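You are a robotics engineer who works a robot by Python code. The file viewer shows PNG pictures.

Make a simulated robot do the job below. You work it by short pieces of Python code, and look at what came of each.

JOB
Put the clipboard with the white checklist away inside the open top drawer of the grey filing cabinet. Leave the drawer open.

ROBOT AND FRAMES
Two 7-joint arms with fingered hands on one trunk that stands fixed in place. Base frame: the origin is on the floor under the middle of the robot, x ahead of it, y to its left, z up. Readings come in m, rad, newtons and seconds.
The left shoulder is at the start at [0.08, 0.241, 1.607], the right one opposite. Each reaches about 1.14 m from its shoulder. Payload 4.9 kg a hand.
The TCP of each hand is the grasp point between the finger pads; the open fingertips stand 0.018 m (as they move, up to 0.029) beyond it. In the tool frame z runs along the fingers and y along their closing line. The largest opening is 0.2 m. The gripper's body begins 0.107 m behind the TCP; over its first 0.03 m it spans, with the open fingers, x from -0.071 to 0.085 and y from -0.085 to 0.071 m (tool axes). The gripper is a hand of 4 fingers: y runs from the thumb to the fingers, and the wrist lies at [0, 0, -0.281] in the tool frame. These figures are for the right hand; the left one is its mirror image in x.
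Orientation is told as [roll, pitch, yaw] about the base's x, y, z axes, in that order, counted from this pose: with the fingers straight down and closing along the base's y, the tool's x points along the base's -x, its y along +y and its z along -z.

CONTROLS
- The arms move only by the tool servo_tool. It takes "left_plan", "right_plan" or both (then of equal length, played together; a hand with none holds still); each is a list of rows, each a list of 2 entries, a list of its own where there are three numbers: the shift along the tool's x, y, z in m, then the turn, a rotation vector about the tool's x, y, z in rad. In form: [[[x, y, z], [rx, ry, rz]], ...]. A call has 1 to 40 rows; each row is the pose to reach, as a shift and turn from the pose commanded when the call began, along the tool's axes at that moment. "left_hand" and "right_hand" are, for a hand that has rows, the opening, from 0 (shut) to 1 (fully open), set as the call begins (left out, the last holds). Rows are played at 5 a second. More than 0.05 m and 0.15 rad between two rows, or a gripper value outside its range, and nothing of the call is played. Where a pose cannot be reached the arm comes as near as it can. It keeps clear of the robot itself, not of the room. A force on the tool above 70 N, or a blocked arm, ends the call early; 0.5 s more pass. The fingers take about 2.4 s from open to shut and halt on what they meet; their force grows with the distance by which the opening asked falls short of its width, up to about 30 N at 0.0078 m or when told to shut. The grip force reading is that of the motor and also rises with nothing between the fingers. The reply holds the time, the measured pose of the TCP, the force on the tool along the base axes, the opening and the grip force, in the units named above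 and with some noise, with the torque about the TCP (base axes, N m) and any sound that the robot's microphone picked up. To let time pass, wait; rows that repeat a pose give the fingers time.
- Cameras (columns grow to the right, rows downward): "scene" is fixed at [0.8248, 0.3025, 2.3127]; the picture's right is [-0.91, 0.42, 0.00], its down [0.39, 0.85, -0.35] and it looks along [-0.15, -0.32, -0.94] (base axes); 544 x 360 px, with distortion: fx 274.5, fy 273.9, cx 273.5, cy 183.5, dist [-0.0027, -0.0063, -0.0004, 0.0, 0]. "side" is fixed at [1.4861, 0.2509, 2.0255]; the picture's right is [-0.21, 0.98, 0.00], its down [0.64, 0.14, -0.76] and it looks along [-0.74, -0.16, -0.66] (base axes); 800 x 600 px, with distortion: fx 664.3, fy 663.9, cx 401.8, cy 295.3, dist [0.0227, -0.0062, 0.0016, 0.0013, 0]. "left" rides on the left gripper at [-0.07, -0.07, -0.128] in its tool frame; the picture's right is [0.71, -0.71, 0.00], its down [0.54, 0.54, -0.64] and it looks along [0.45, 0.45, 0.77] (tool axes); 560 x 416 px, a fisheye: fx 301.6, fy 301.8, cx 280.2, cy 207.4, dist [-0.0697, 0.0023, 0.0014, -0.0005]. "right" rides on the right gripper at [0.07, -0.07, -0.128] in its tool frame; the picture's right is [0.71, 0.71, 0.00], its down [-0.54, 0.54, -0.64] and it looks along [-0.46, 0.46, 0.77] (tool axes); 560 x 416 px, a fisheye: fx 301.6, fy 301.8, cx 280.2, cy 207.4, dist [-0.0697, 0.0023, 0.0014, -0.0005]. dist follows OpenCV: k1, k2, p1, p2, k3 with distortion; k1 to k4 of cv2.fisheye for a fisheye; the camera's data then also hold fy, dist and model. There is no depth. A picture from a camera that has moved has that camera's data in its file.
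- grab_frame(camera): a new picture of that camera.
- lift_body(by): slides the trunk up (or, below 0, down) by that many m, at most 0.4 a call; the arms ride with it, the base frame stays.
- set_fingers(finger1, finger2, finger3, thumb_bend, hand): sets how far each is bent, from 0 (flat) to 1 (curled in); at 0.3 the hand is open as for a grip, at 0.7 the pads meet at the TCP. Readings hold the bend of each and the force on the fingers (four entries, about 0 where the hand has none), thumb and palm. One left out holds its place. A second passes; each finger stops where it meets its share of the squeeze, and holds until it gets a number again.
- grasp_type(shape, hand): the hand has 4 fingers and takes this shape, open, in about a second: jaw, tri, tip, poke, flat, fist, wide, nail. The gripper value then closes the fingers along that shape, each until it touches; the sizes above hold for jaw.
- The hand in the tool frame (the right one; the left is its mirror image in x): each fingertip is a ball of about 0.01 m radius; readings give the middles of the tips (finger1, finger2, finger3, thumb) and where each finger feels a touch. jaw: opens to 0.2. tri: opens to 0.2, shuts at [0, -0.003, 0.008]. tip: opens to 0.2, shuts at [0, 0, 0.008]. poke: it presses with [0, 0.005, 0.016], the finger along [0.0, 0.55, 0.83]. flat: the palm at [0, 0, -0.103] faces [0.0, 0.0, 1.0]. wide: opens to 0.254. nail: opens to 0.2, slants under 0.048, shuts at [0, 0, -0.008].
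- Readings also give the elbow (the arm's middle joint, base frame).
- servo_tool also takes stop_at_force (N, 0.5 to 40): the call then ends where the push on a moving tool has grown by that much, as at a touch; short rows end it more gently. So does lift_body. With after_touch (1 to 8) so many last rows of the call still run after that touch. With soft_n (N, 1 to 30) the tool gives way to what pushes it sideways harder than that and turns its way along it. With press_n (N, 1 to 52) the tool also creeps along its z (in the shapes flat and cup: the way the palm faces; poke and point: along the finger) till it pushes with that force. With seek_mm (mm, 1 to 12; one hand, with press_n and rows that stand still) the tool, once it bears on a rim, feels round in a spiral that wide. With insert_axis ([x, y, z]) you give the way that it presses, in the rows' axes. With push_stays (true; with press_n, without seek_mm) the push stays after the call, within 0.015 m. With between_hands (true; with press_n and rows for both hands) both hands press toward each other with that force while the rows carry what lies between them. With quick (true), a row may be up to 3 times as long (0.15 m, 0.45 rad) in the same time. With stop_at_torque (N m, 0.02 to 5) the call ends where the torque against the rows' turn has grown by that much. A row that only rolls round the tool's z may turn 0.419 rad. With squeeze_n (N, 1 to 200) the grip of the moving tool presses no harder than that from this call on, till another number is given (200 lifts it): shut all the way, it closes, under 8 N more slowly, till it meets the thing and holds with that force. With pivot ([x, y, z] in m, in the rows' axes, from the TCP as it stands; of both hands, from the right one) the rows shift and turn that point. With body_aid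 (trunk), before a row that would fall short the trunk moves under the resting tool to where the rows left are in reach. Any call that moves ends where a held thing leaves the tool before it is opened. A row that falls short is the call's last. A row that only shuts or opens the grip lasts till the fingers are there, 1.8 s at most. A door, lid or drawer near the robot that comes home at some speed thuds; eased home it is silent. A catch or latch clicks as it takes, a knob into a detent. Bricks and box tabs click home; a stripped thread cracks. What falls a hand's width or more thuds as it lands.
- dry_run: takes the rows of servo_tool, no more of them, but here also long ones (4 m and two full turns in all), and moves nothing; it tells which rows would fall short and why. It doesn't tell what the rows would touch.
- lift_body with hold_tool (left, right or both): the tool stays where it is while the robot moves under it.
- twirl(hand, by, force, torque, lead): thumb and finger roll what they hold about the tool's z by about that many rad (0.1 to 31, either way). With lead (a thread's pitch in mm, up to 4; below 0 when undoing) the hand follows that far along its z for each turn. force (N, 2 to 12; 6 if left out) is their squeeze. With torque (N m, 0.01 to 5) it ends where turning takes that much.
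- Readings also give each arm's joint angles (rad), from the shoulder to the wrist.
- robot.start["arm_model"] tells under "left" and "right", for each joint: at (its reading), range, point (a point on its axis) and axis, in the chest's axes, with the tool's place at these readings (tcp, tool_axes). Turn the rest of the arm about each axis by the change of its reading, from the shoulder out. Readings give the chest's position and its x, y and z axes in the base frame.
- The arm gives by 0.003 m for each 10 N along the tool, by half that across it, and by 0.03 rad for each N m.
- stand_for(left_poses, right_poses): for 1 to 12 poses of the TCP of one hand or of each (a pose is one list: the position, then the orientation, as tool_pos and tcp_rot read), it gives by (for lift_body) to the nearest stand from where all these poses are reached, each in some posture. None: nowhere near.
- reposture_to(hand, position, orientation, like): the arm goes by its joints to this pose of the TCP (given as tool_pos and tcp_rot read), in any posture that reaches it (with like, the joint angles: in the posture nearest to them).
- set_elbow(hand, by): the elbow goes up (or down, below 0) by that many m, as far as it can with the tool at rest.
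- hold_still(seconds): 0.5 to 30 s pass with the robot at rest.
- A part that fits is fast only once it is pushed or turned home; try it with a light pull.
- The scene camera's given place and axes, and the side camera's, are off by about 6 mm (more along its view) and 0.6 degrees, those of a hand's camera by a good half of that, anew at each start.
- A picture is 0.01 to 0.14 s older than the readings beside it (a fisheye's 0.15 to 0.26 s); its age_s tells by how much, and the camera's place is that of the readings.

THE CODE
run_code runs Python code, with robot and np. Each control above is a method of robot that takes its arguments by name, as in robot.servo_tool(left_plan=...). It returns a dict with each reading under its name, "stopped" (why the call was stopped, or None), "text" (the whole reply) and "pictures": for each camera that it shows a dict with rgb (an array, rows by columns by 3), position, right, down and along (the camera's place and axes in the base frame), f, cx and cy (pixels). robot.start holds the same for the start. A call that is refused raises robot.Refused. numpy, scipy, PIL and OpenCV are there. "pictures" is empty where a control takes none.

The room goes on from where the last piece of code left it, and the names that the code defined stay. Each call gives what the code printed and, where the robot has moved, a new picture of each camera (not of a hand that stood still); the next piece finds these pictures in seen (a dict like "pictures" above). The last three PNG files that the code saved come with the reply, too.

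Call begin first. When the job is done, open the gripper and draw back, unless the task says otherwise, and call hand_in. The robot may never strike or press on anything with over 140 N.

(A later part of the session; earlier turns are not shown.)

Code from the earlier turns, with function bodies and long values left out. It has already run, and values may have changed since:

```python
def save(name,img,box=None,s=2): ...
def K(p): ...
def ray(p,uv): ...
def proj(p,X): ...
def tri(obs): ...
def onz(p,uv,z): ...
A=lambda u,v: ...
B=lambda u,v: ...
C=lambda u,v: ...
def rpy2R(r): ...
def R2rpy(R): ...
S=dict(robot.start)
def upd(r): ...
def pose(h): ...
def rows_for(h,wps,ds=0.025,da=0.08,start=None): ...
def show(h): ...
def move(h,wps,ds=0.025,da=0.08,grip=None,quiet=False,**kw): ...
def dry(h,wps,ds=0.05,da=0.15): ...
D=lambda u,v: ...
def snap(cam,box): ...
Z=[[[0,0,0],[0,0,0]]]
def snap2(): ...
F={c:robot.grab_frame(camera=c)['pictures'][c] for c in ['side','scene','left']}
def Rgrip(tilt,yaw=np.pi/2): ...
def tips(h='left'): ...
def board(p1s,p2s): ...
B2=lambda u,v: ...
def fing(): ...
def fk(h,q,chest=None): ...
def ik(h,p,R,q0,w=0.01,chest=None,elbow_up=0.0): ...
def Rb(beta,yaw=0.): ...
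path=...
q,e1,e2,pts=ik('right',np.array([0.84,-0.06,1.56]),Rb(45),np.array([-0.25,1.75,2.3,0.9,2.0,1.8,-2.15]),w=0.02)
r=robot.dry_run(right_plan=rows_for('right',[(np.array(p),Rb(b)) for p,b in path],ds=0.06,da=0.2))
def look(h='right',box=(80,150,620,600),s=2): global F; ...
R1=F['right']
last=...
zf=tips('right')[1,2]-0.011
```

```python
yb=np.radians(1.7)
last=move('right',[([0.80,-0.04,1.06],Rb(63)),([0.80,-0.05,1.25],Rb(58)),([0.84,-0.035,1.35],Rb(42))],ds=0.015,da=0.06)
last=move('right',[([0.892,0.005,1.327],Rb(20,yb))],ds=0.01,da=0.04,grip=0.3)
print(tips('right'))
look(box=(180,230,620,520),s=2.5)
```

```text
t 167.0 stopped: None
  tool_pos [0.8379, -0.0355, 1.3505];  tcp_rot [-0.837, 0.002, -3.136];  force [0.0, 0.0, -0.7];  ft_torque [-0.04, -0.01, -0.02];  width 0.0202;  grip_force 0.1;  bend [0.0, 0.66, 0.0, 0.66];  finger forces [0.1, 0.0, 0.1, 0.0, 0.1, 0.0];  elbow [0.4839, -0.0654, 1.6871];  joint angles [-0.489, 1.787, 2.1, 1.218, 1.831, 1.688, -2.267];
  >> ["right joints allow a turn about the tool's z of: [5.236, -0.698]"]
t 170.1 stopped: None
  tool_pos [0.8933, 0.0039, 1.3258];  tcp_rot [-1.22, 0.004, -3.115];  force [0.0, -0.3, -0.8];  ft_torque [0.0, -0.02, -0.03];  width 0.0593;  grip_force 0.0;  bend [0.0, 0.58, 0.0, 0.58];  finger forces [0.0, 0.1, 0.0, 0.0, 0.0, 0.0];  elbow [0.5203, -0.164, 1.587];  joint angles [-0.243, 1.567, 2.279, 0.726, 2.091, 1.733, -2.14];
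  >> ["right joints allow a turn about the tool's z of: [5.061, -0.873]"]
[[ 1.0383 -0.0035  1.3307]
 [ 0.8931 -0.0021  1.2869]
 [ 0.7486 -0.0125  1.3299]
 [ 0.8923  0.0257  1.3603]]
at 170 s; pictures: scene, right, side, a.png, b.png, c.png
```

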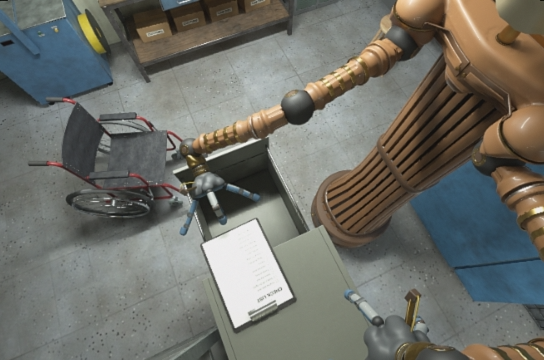

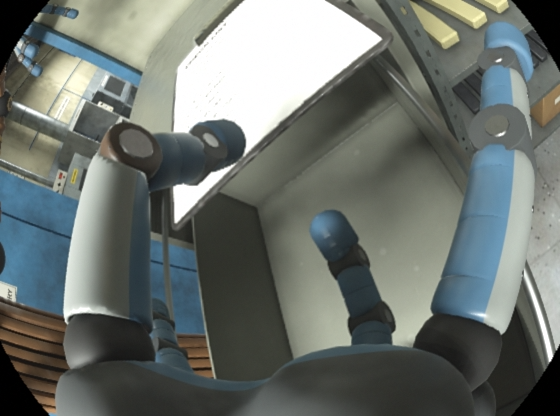

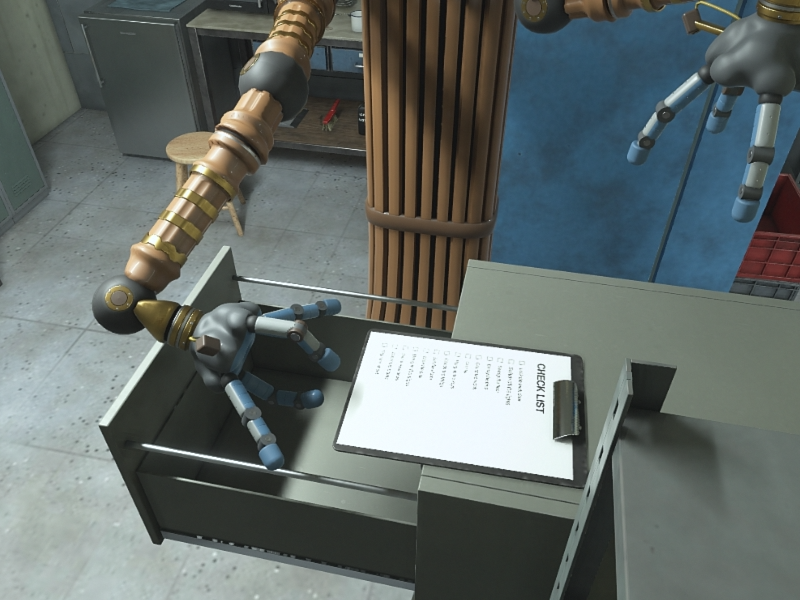

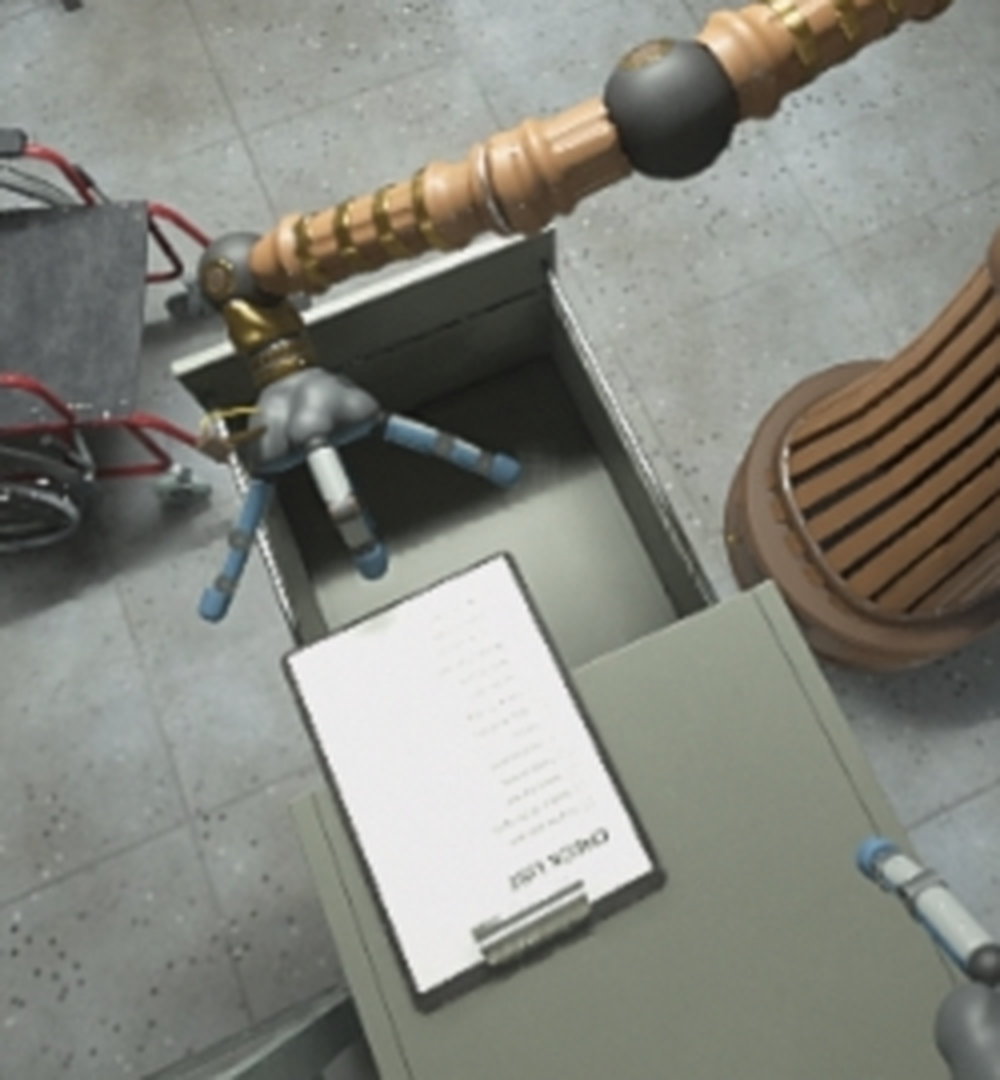

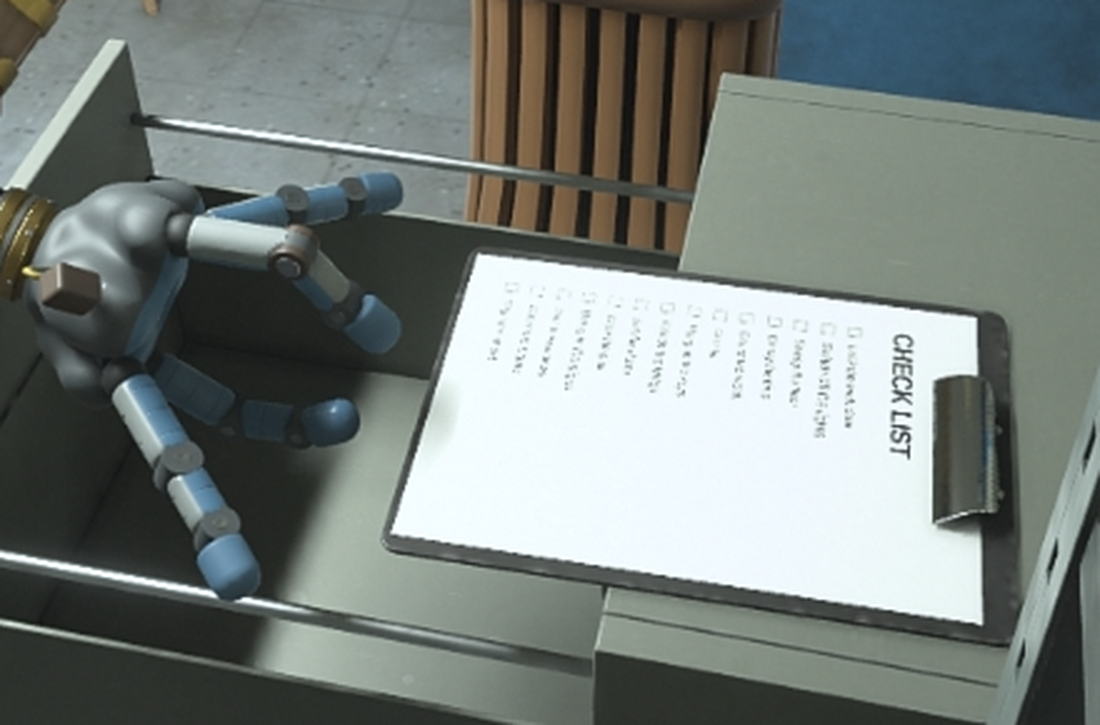

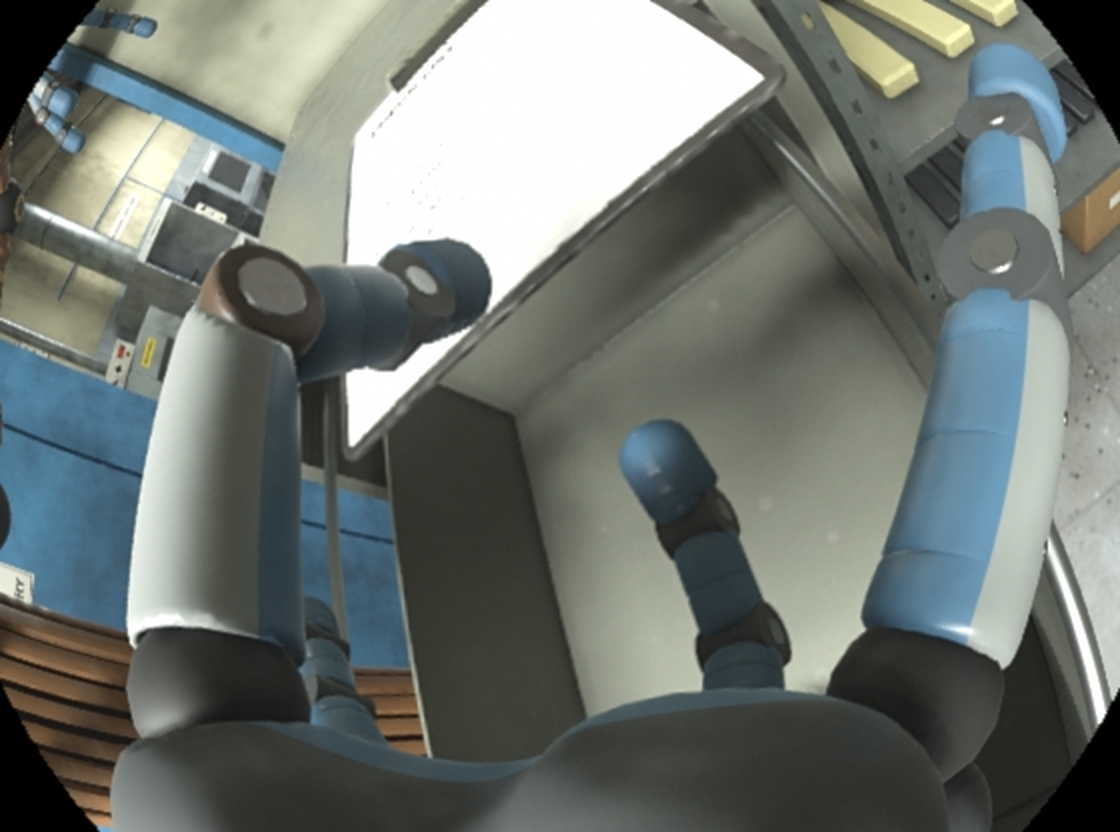

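```python
print([onz(F['right'],D(*uv),1.3237) for uv in [(765,77),(351,448)]])
last=move('right',[([0.890,0.06,1.3258],Rb(20,yb))],ds=0.006,quiet=True)
last=move('right',[([0.888,0.122,1.3258],Rb(20,yb))],ds=0.003,stop_at_force=1.8)
print(tips('right'),last.get('right_touch'))
look(box=(230,230,620,520),s=2.8)
```

```text
[array([0.9929, 0.0584, 1.3237]), array([0.7834, 0.0515, 1.3237])]
t 176.9 stopped: None
  tool_pos [0.8874, 0.1216, 1.3244];  tcp_rot [-1.222, 0.004, -3.11];  force [-1.1, -0.5, -0.6];  ft_torque [0.04, -0.01, 0.02];  width 0.0593;  grip_force 0.1;  bend [0.0, 0.58, 0.0, 0.58];  finger forces [0.0, 0.0, 0.0, 0.0, 0.1, 0.0];  elbow [0.5039, -0.0994, 1.5758];  joint angles [-0.393, 1.536, 2.213, 0.702, 2.229, 1.634, -2.063];
  >> ["right joints allow a turn about the tool's z of: [5.061, -1.047]"]
[[1.0325 0.1149 1.3293]
 [0.8872 0.1156 1.2855]
 [0.7428 0.1045 1.3285]
 [0.8863 0.1433 1.359 ]] None
at 177 s; pictures: scene, right, side, a.png, b.png, c.png
```

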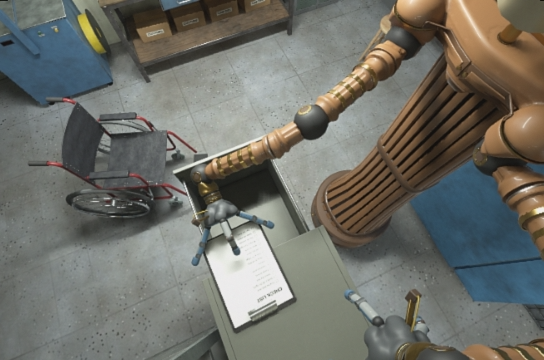

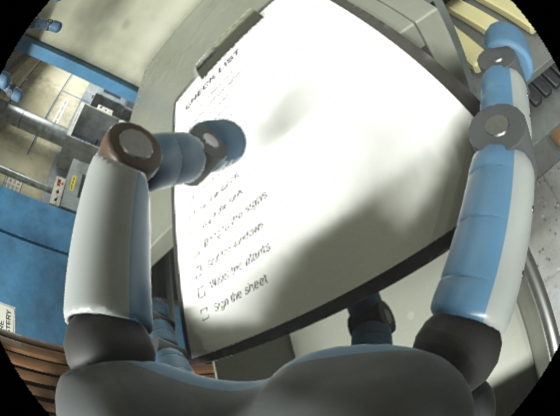

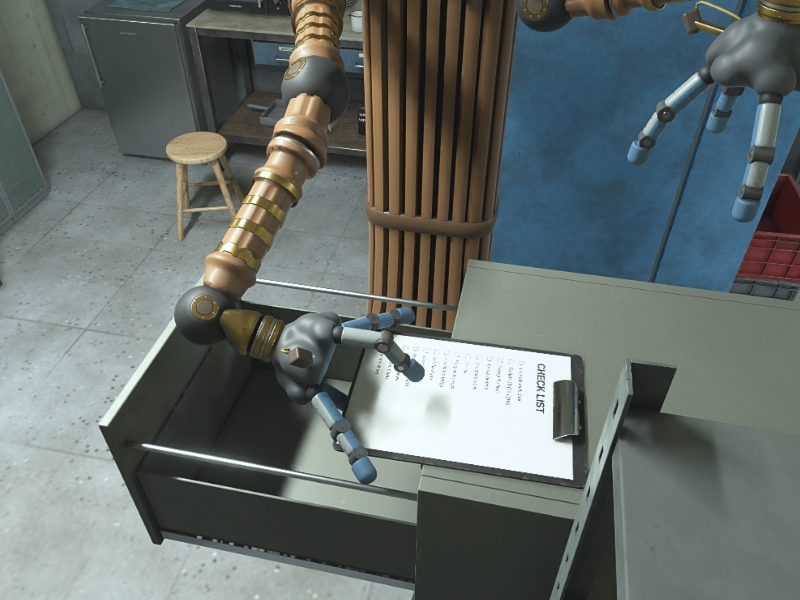

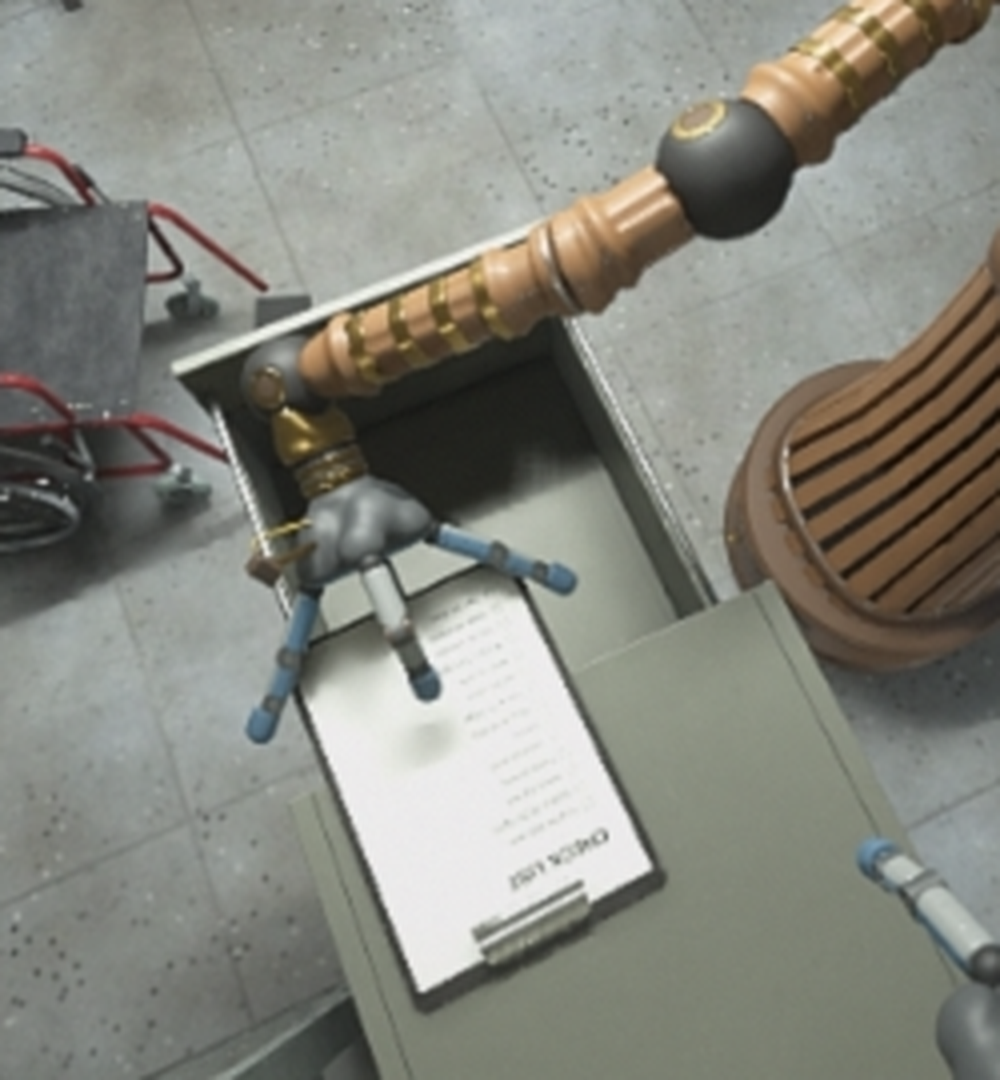

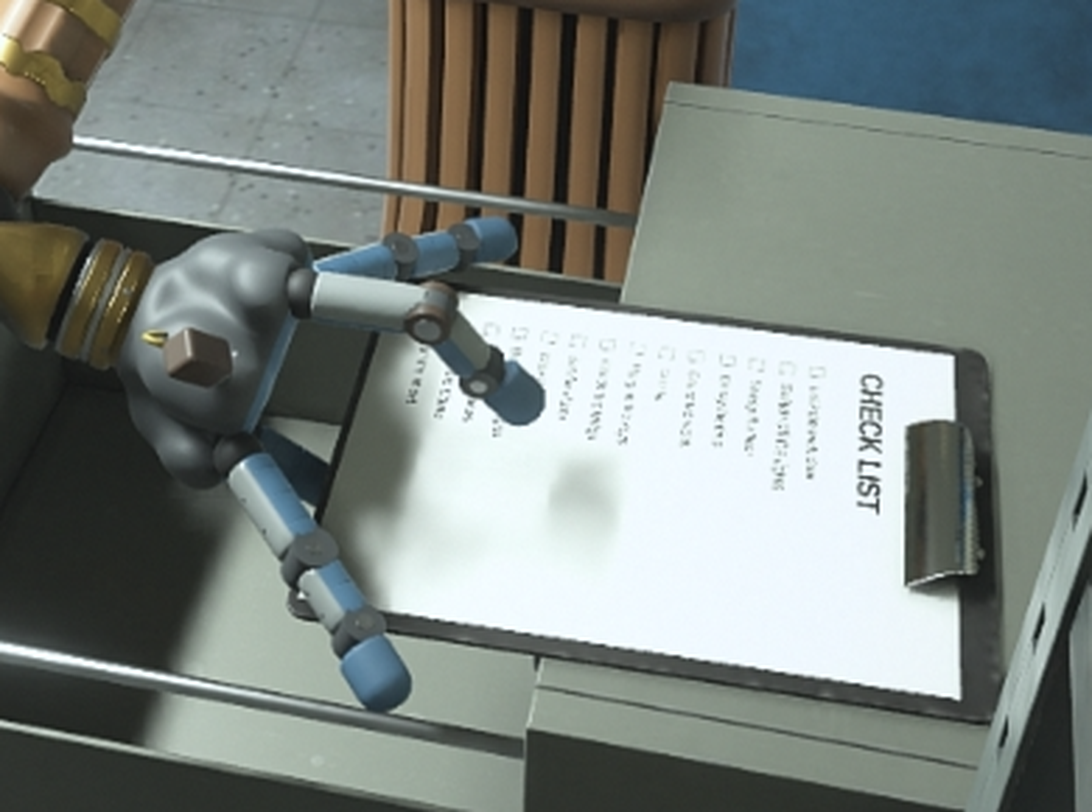

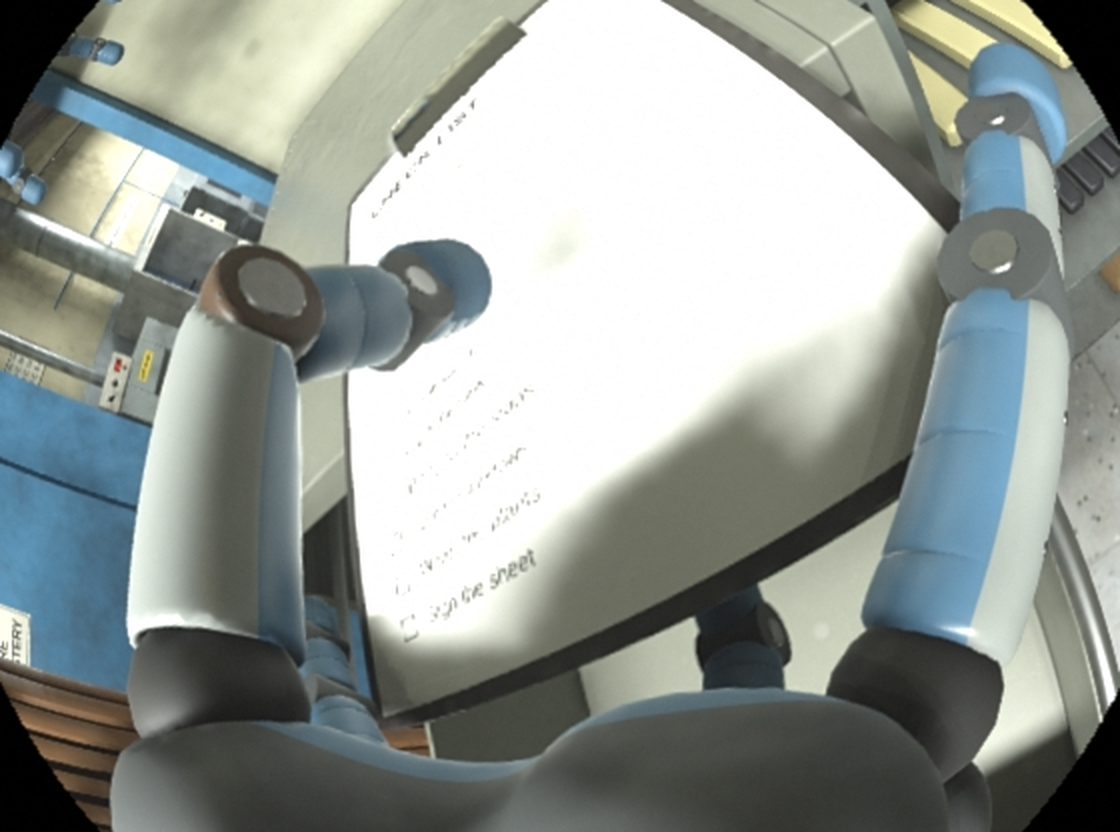

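```python
def fing(h='right'):
    show(h);print('tool tips',S[h+'_fingertips']);print(tips(h));print('touch',last.get(h+'_touch'))
last=move('right',[([0.888,0.127,1.3258],Rb(20,yb))],ds=0.002,stop_at_force=1.8,quiet=True)
last=upd(robot.servo_tool(right_plan=Z*5,right_hand=0.08));fing()
last=upd(robot.servo_tool(right_plan=Z*8,right_hand=0.0));fing()
look(box=(230,230,620,520),s=2.8)
```

```text
t 180.7 stopped: stopped in row 5 (right hand): the held thing left the tool; the commanded pose is now the measured one
  tool_pos [0.8877, 0.1272, 1.326];  tcp_rot [-1.215, 0.001, -3.11];  force [0.1, 0.7, 0.7];  ft_torque [-0.02, -0.03, 0.0];  width 0.0157;  grip_force 0.1;  bend [0.0, 0.66, 0.0, 0.67];  finger forces [0.0, 0.0, 0.1, 0.0, 0.0, 0.1];  elbow [0.5044, -0.1, 1.5787];  joint angles [-0.398, 1.538, 2.211, 0.696, 2.225, 1.623, -2.049];
tool tips [[0.1469, -0.0002, -0.0138], [0.0001, 0.0191, 0.0093], [-0.1479, -0.0005, -0.0157], [-0.0003, -0.0186, 0.0083]]
[[1.0349 0.119  1.3311]
 [0.8878 0.1293 1.3049]
 [0.7403 0.108  1.3318]
 [0.8869 0.1414 1.3405]]
touch None
t 183.0 stopped: None
  tool_pos [0.8876, 0.1273, 1.3265];  tcp_rot [-1.215, 0.001, -3.111];  force [0.4, -0.1, 0.3];  ft_torque [0.02, 0.02, -0.03];  width 0.0017;  grip_force 29.8;  bend [0.17, 0.7, 0.21, 0.72];  finger forces [2.2, 27.4, 3.5, 0.1, 22.9, 0.0];  elbow [0.5055, -0.0981, 1.5825];  joint angles [-0.401, 1.541, 2.211, 0.705, 2.227, 1.627, -2.053];
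tool tips [[0.1265, -0.0006, 0.0019], [-0.0004, 0.0107, 0.0074], [-0.1233, -0.0002, 0.0027], [0.0, -0.0052, 0.0056]]
[[1.014  0.1332 1.3265]
 [0.8871 0.1305 1.3139]
 [0.7643 0.1261 1.3256]
 [0.8874 0.1344 1.3294]]
touch [[0.1123, 0.0059, -0.0079], [-0.0003, 0.005, 0.0067], [-0.1143, 0.0039, -0.0027], [-0.0003, -0.0001, 0.008]]
at 183 s; pictures: scene, right, side, a.png, b.png, c.png
```

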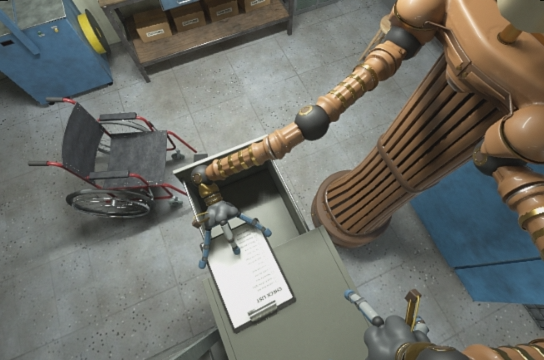

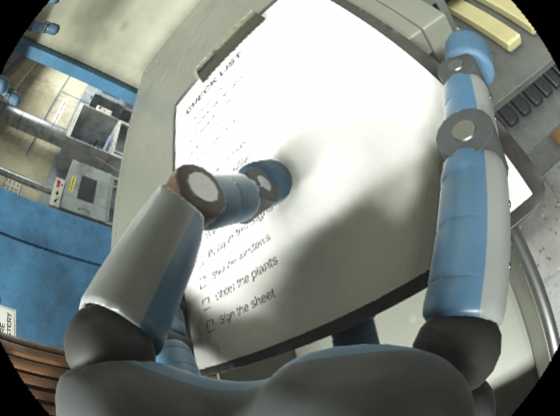

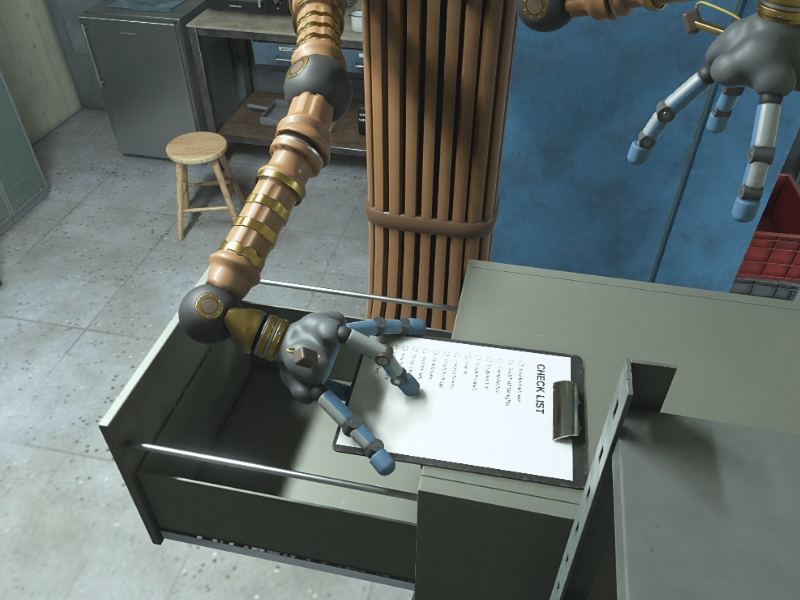

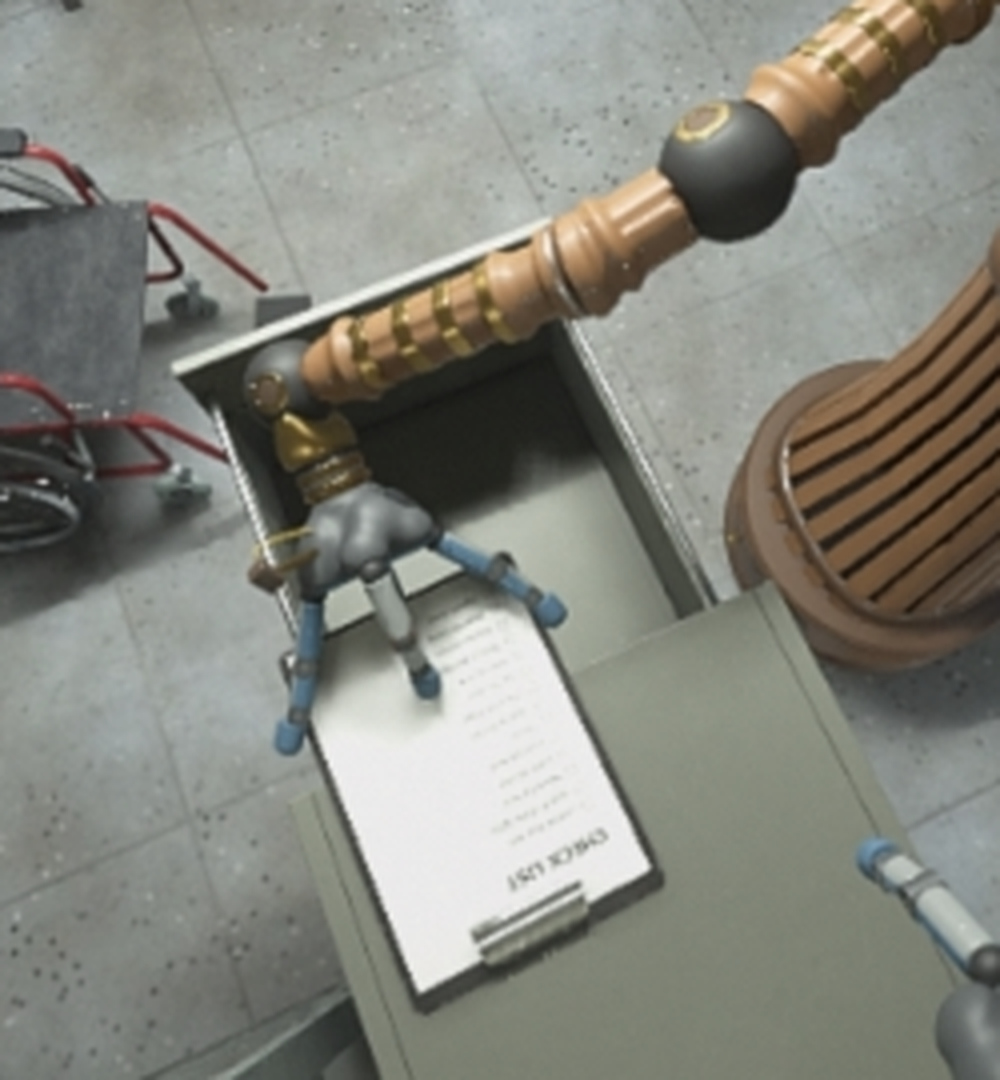

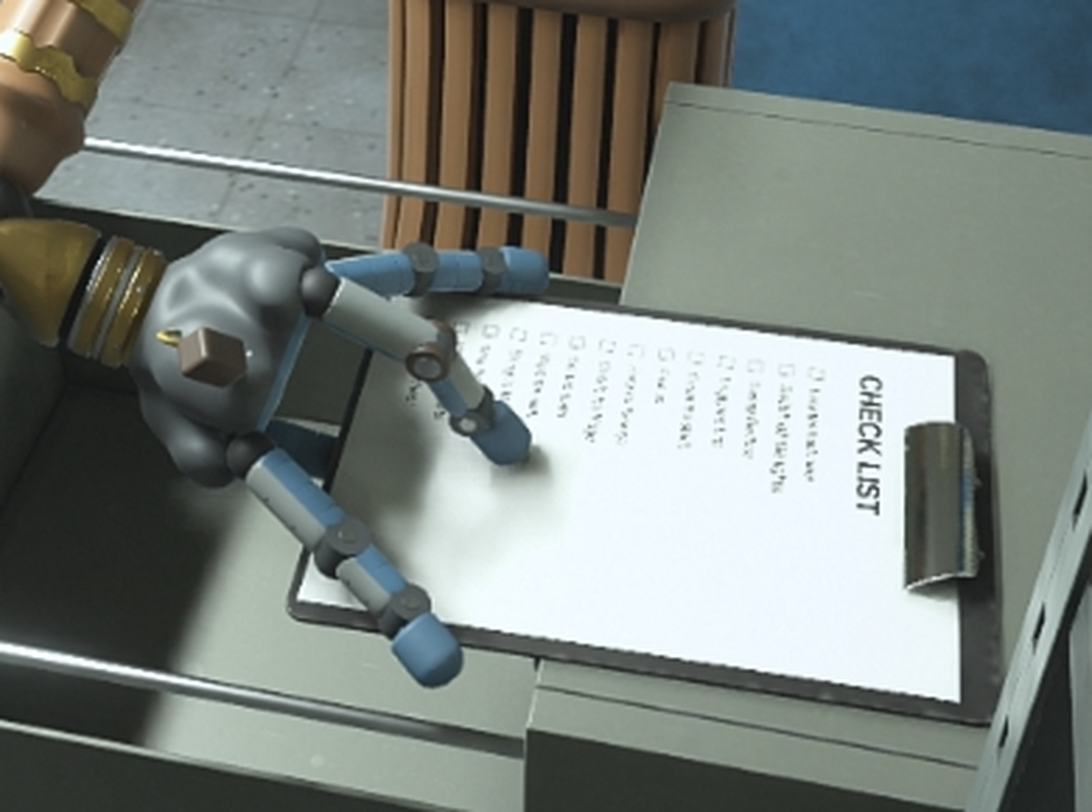

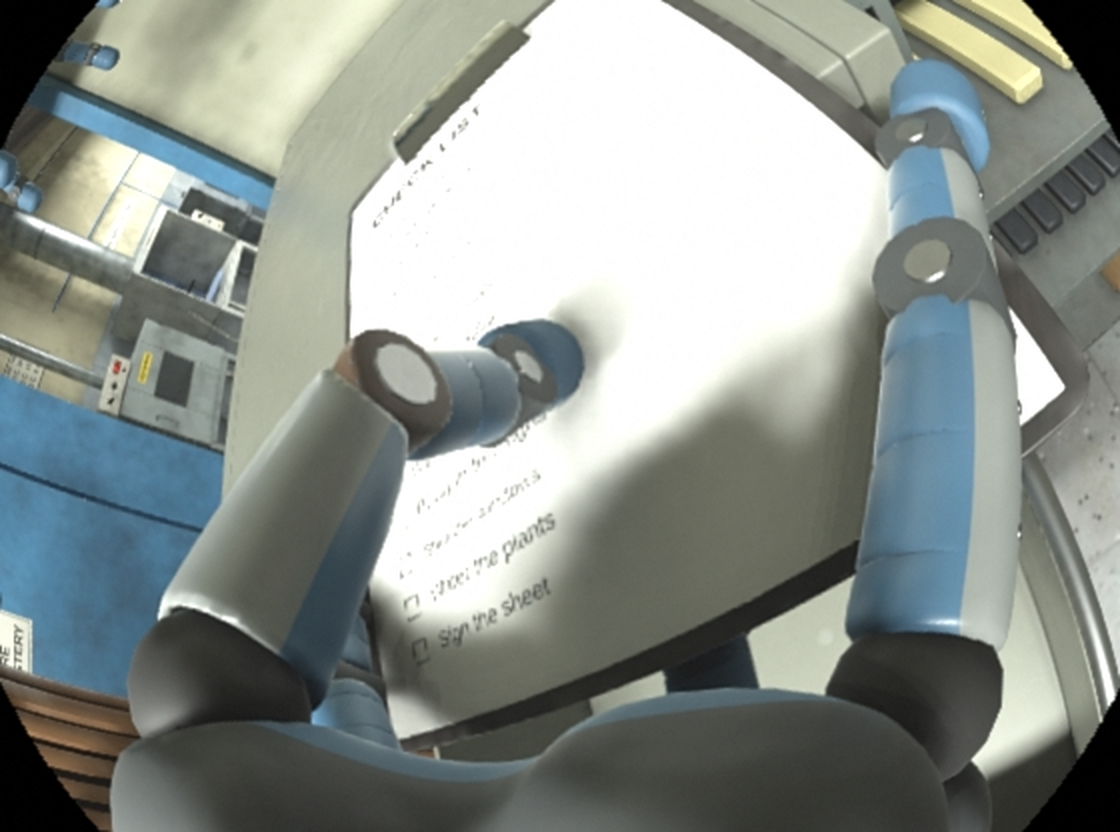

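```python
p,R=pose('right')
last=move('right',[(p+[0,0.003,0.03],R)],ds=0.003,quiet=True);fing()
last=upd(robot.hold_still(seconds=1.5));fing()
look(box=(230,200,620,520),s=2.8)
```

```text
t 185.7 stopped: None
  tool_pos [0.887, 0.1294, 1.3562];  tcp_rot [-1.21, -0.001, -3.11];  force [-0.1, -0.6, -2.0];  ft_torque [-0.2, -0.02, -0.06];  width 0.0016;  grip_force 29.8;  bend [0.17, 0.7, 0.22, 0.72];  finger forces [4.0, 28.8, 4.9, 0.1, 19.2, 0.0];  elbow [0.5021, -0.0884, 1.6029];  joint angles [-0.428, 1.592, 2.199, 0.759, 2.215, 1.648, -2.039];
tool tips [[0.1257, -0.003, 0.0023], [-0.0004, 0.0107, 0.0074], [-0.1218, -0.0029, 0.0033], [0.0, -0.0052, 0.0056]]
[[1.0125 0.1366 1.3581]
 [0.8865 0.1325 1.3436]
 [0.7651 0.1297 1.3579]
 [0.8868 0.1365 1.3591]]
touch [[0.1137, 0.0049, -0.0099], [0.0001, 0.0052, 0.0059], [-0.1147, 0.0028, -0.0061], [-0.0005, 0.0003, 0.008]]
t 187.2 stopped: None
  tool_pos [0.887, 0.1293, 1.356];  tcp_rot [-1.21, -0.001, -3.11];  force [0.7, 0.2, -1.6];  ft_torque [-0.17, 0.01, -0.02];  width 0.0016;  grip_force 30.0;  bend [0.17, 0.7, 0.22, 0.72];  finger forces [4.2, 29.2, 5.2, 0.0, 19.4, 0.0];  elbow [0.5021, -0.0884, 1.6029];  joint angles [-0.428, 1.592, 2.199, 0.759, 2.215, 1.648, -2.04];
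tool tips [[0.1257, -0.003, 0.0023], [-0.0004, 0.0107, 0.0074], [-0.1218, -0.0029, 0.0033], [0.0, -0.0052, 0.0056]]
[[1.0125 0.1365 1.3579]
 [0.8865 0.1324 1.3434]
 [0.7651 0.1296 1.3577]
 [0.8868 0.1364 1.3589]]
touch [[0.1129, 0.0033, -0.0103], [-0.0002, 0.0042, 0.0059], [-0.1155, 0.003, -0.0056], [0.0, 0.0002, 0.0085]]
at 187 s; pictures: scene, right, side, a.png, b.png, c.png
```

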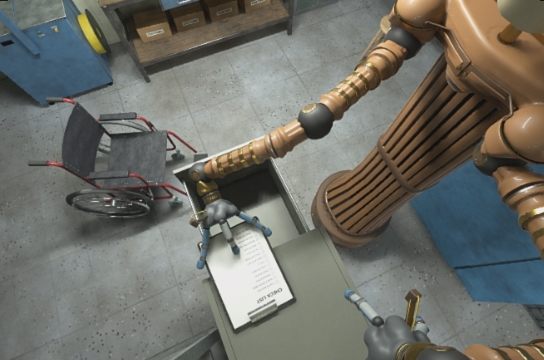

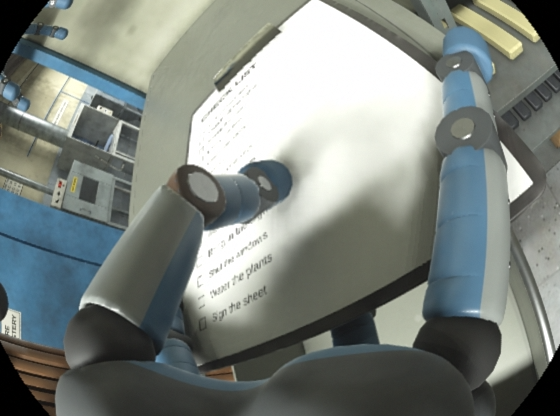

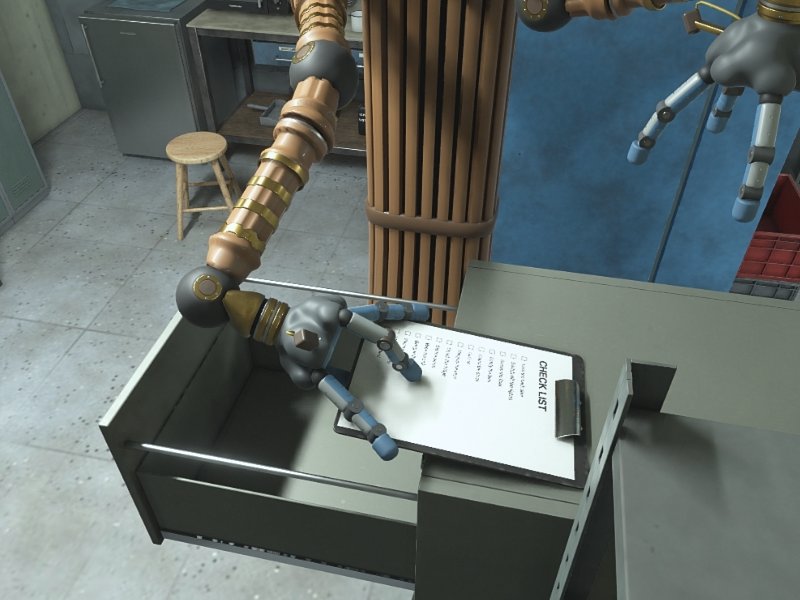

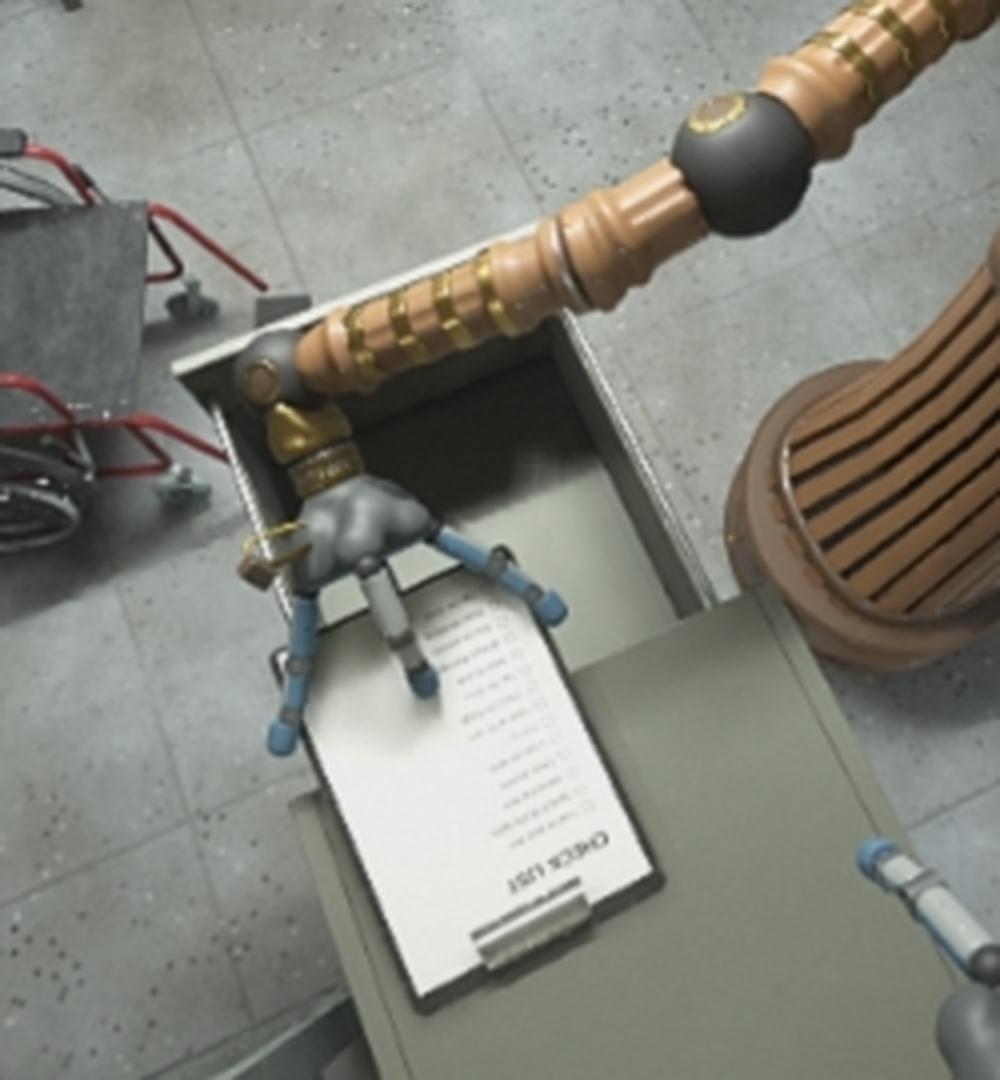

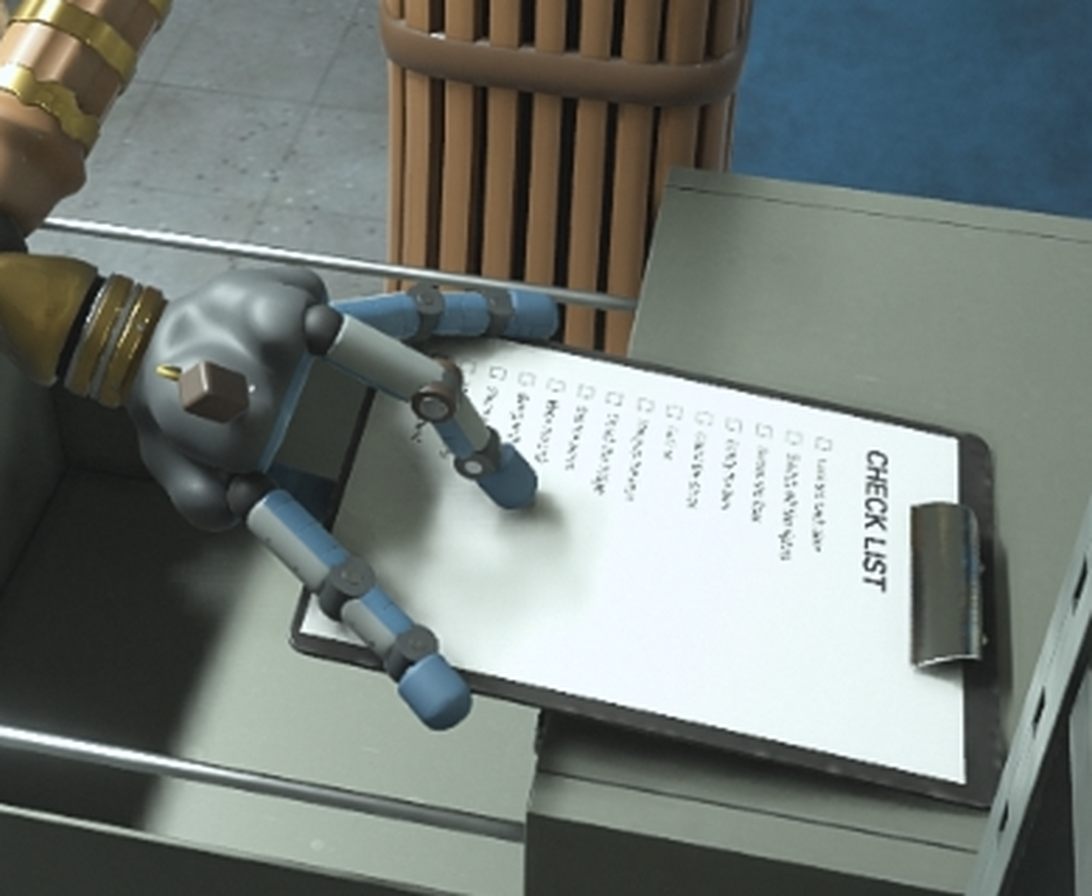

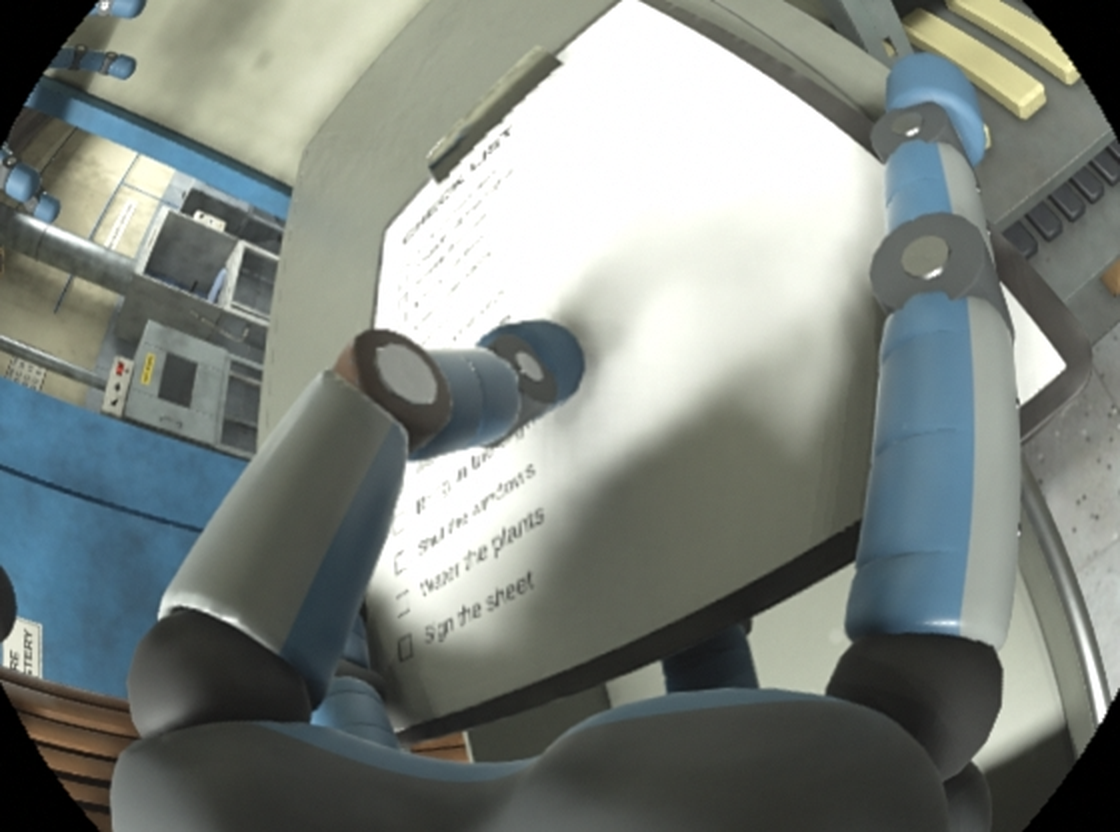

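```python
last=move('right',[([0.887,0.13,1.40],Rb(21,yb)),([0.80,0.115,1.45],Rb(32))],ds=0.008,da=0.02,quiet=True);fing()
last=upd(robot.hold_still(seconds=1.0));fing()
look(box=(200,120,620,480),s=2.6)
```

```text
t 192.1 stopped: None
  tool_pos [0.8001, 0.1158, 1.4507];  tcp_rot [-1.021, 0.003, 3.141];  force [-0.7, 0.0, -1.9];  ft_torque [-0.26, 0.0, -0.02];  width 0.0016;  grip_force 29.8;  bend [0.18, 0.7, 0.22, 0.72];  finger forces [5.0, 30.2, 5.7, 0.1, 18.1, 0.0];  elbow [0.4273, 0.0212, 1.7287];  joint angles [-0.733, 1.862, 2.019, 1.36, 2.049, 1.761, -2.14];
tool tips [[0.1246, -0.003, 0.0031], [-0.0004, 0.0107, 0.0074], [-0.1204, -0.0039, 0.0029], [0.0, -0.0052, 0.0056]]
[[0.9247 0.1199 1.452 ]
 [0.7997 0.1165 1.4377]
 [0.6797 0.1204 1.4521]
 [0.8001 0.1233 1.4522]]
touch [[0.1091, 0.0045, -0.0169], [-0.0003, 0.005, 0.0073], [-0.1149, 0.0025, -0.0063], [-0.0006, 0.0003, 0.0073]]
t 193.1 stopped: None
  tool_pos [0.8004, 0.1155, 1.4521];  tcp_rot [-1.021, 0.002, 3.141];  force [0.2, -1.1, -2.3];  ft_torque [-0.23, 0.01, 0.01];  width 0.0012;  grip_force 30.1;  bend [0.18, 0.7, 0.22, 0.72];  finger forces [5.3, 30.7, 6.0, 0.0, 18.1, 0.0];  elbow [0.4298, 0.0233, 1.7297];  joint angles [-0.733, 1.861, 2.019, 1.36, 2.049, 1.763, -2.142];
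tool tips [[0.1246, -0.003, 0.0031], [-0.0004, 0.0107, 0.0074], [-0.1204, -0.0039, 0.0029], [0.0, -0.0052, 0.0056]]
[[0.925  0.1196 1.4533]
 [0.8    0.1162 1.4391]
 [0.68   0.1201 1.4537]
 [0.8004 0.123  1.4536]]
touch [[0.1091, 0.005, -0.0168], [0.0006, 0.0051, 0.007], [-0.1149, 0.0033, -0.0056], [-0.0003, -0.0001, 0.0083]]
at 193 s; pictures: scene, right, side, a.png, b.png, c.png
```

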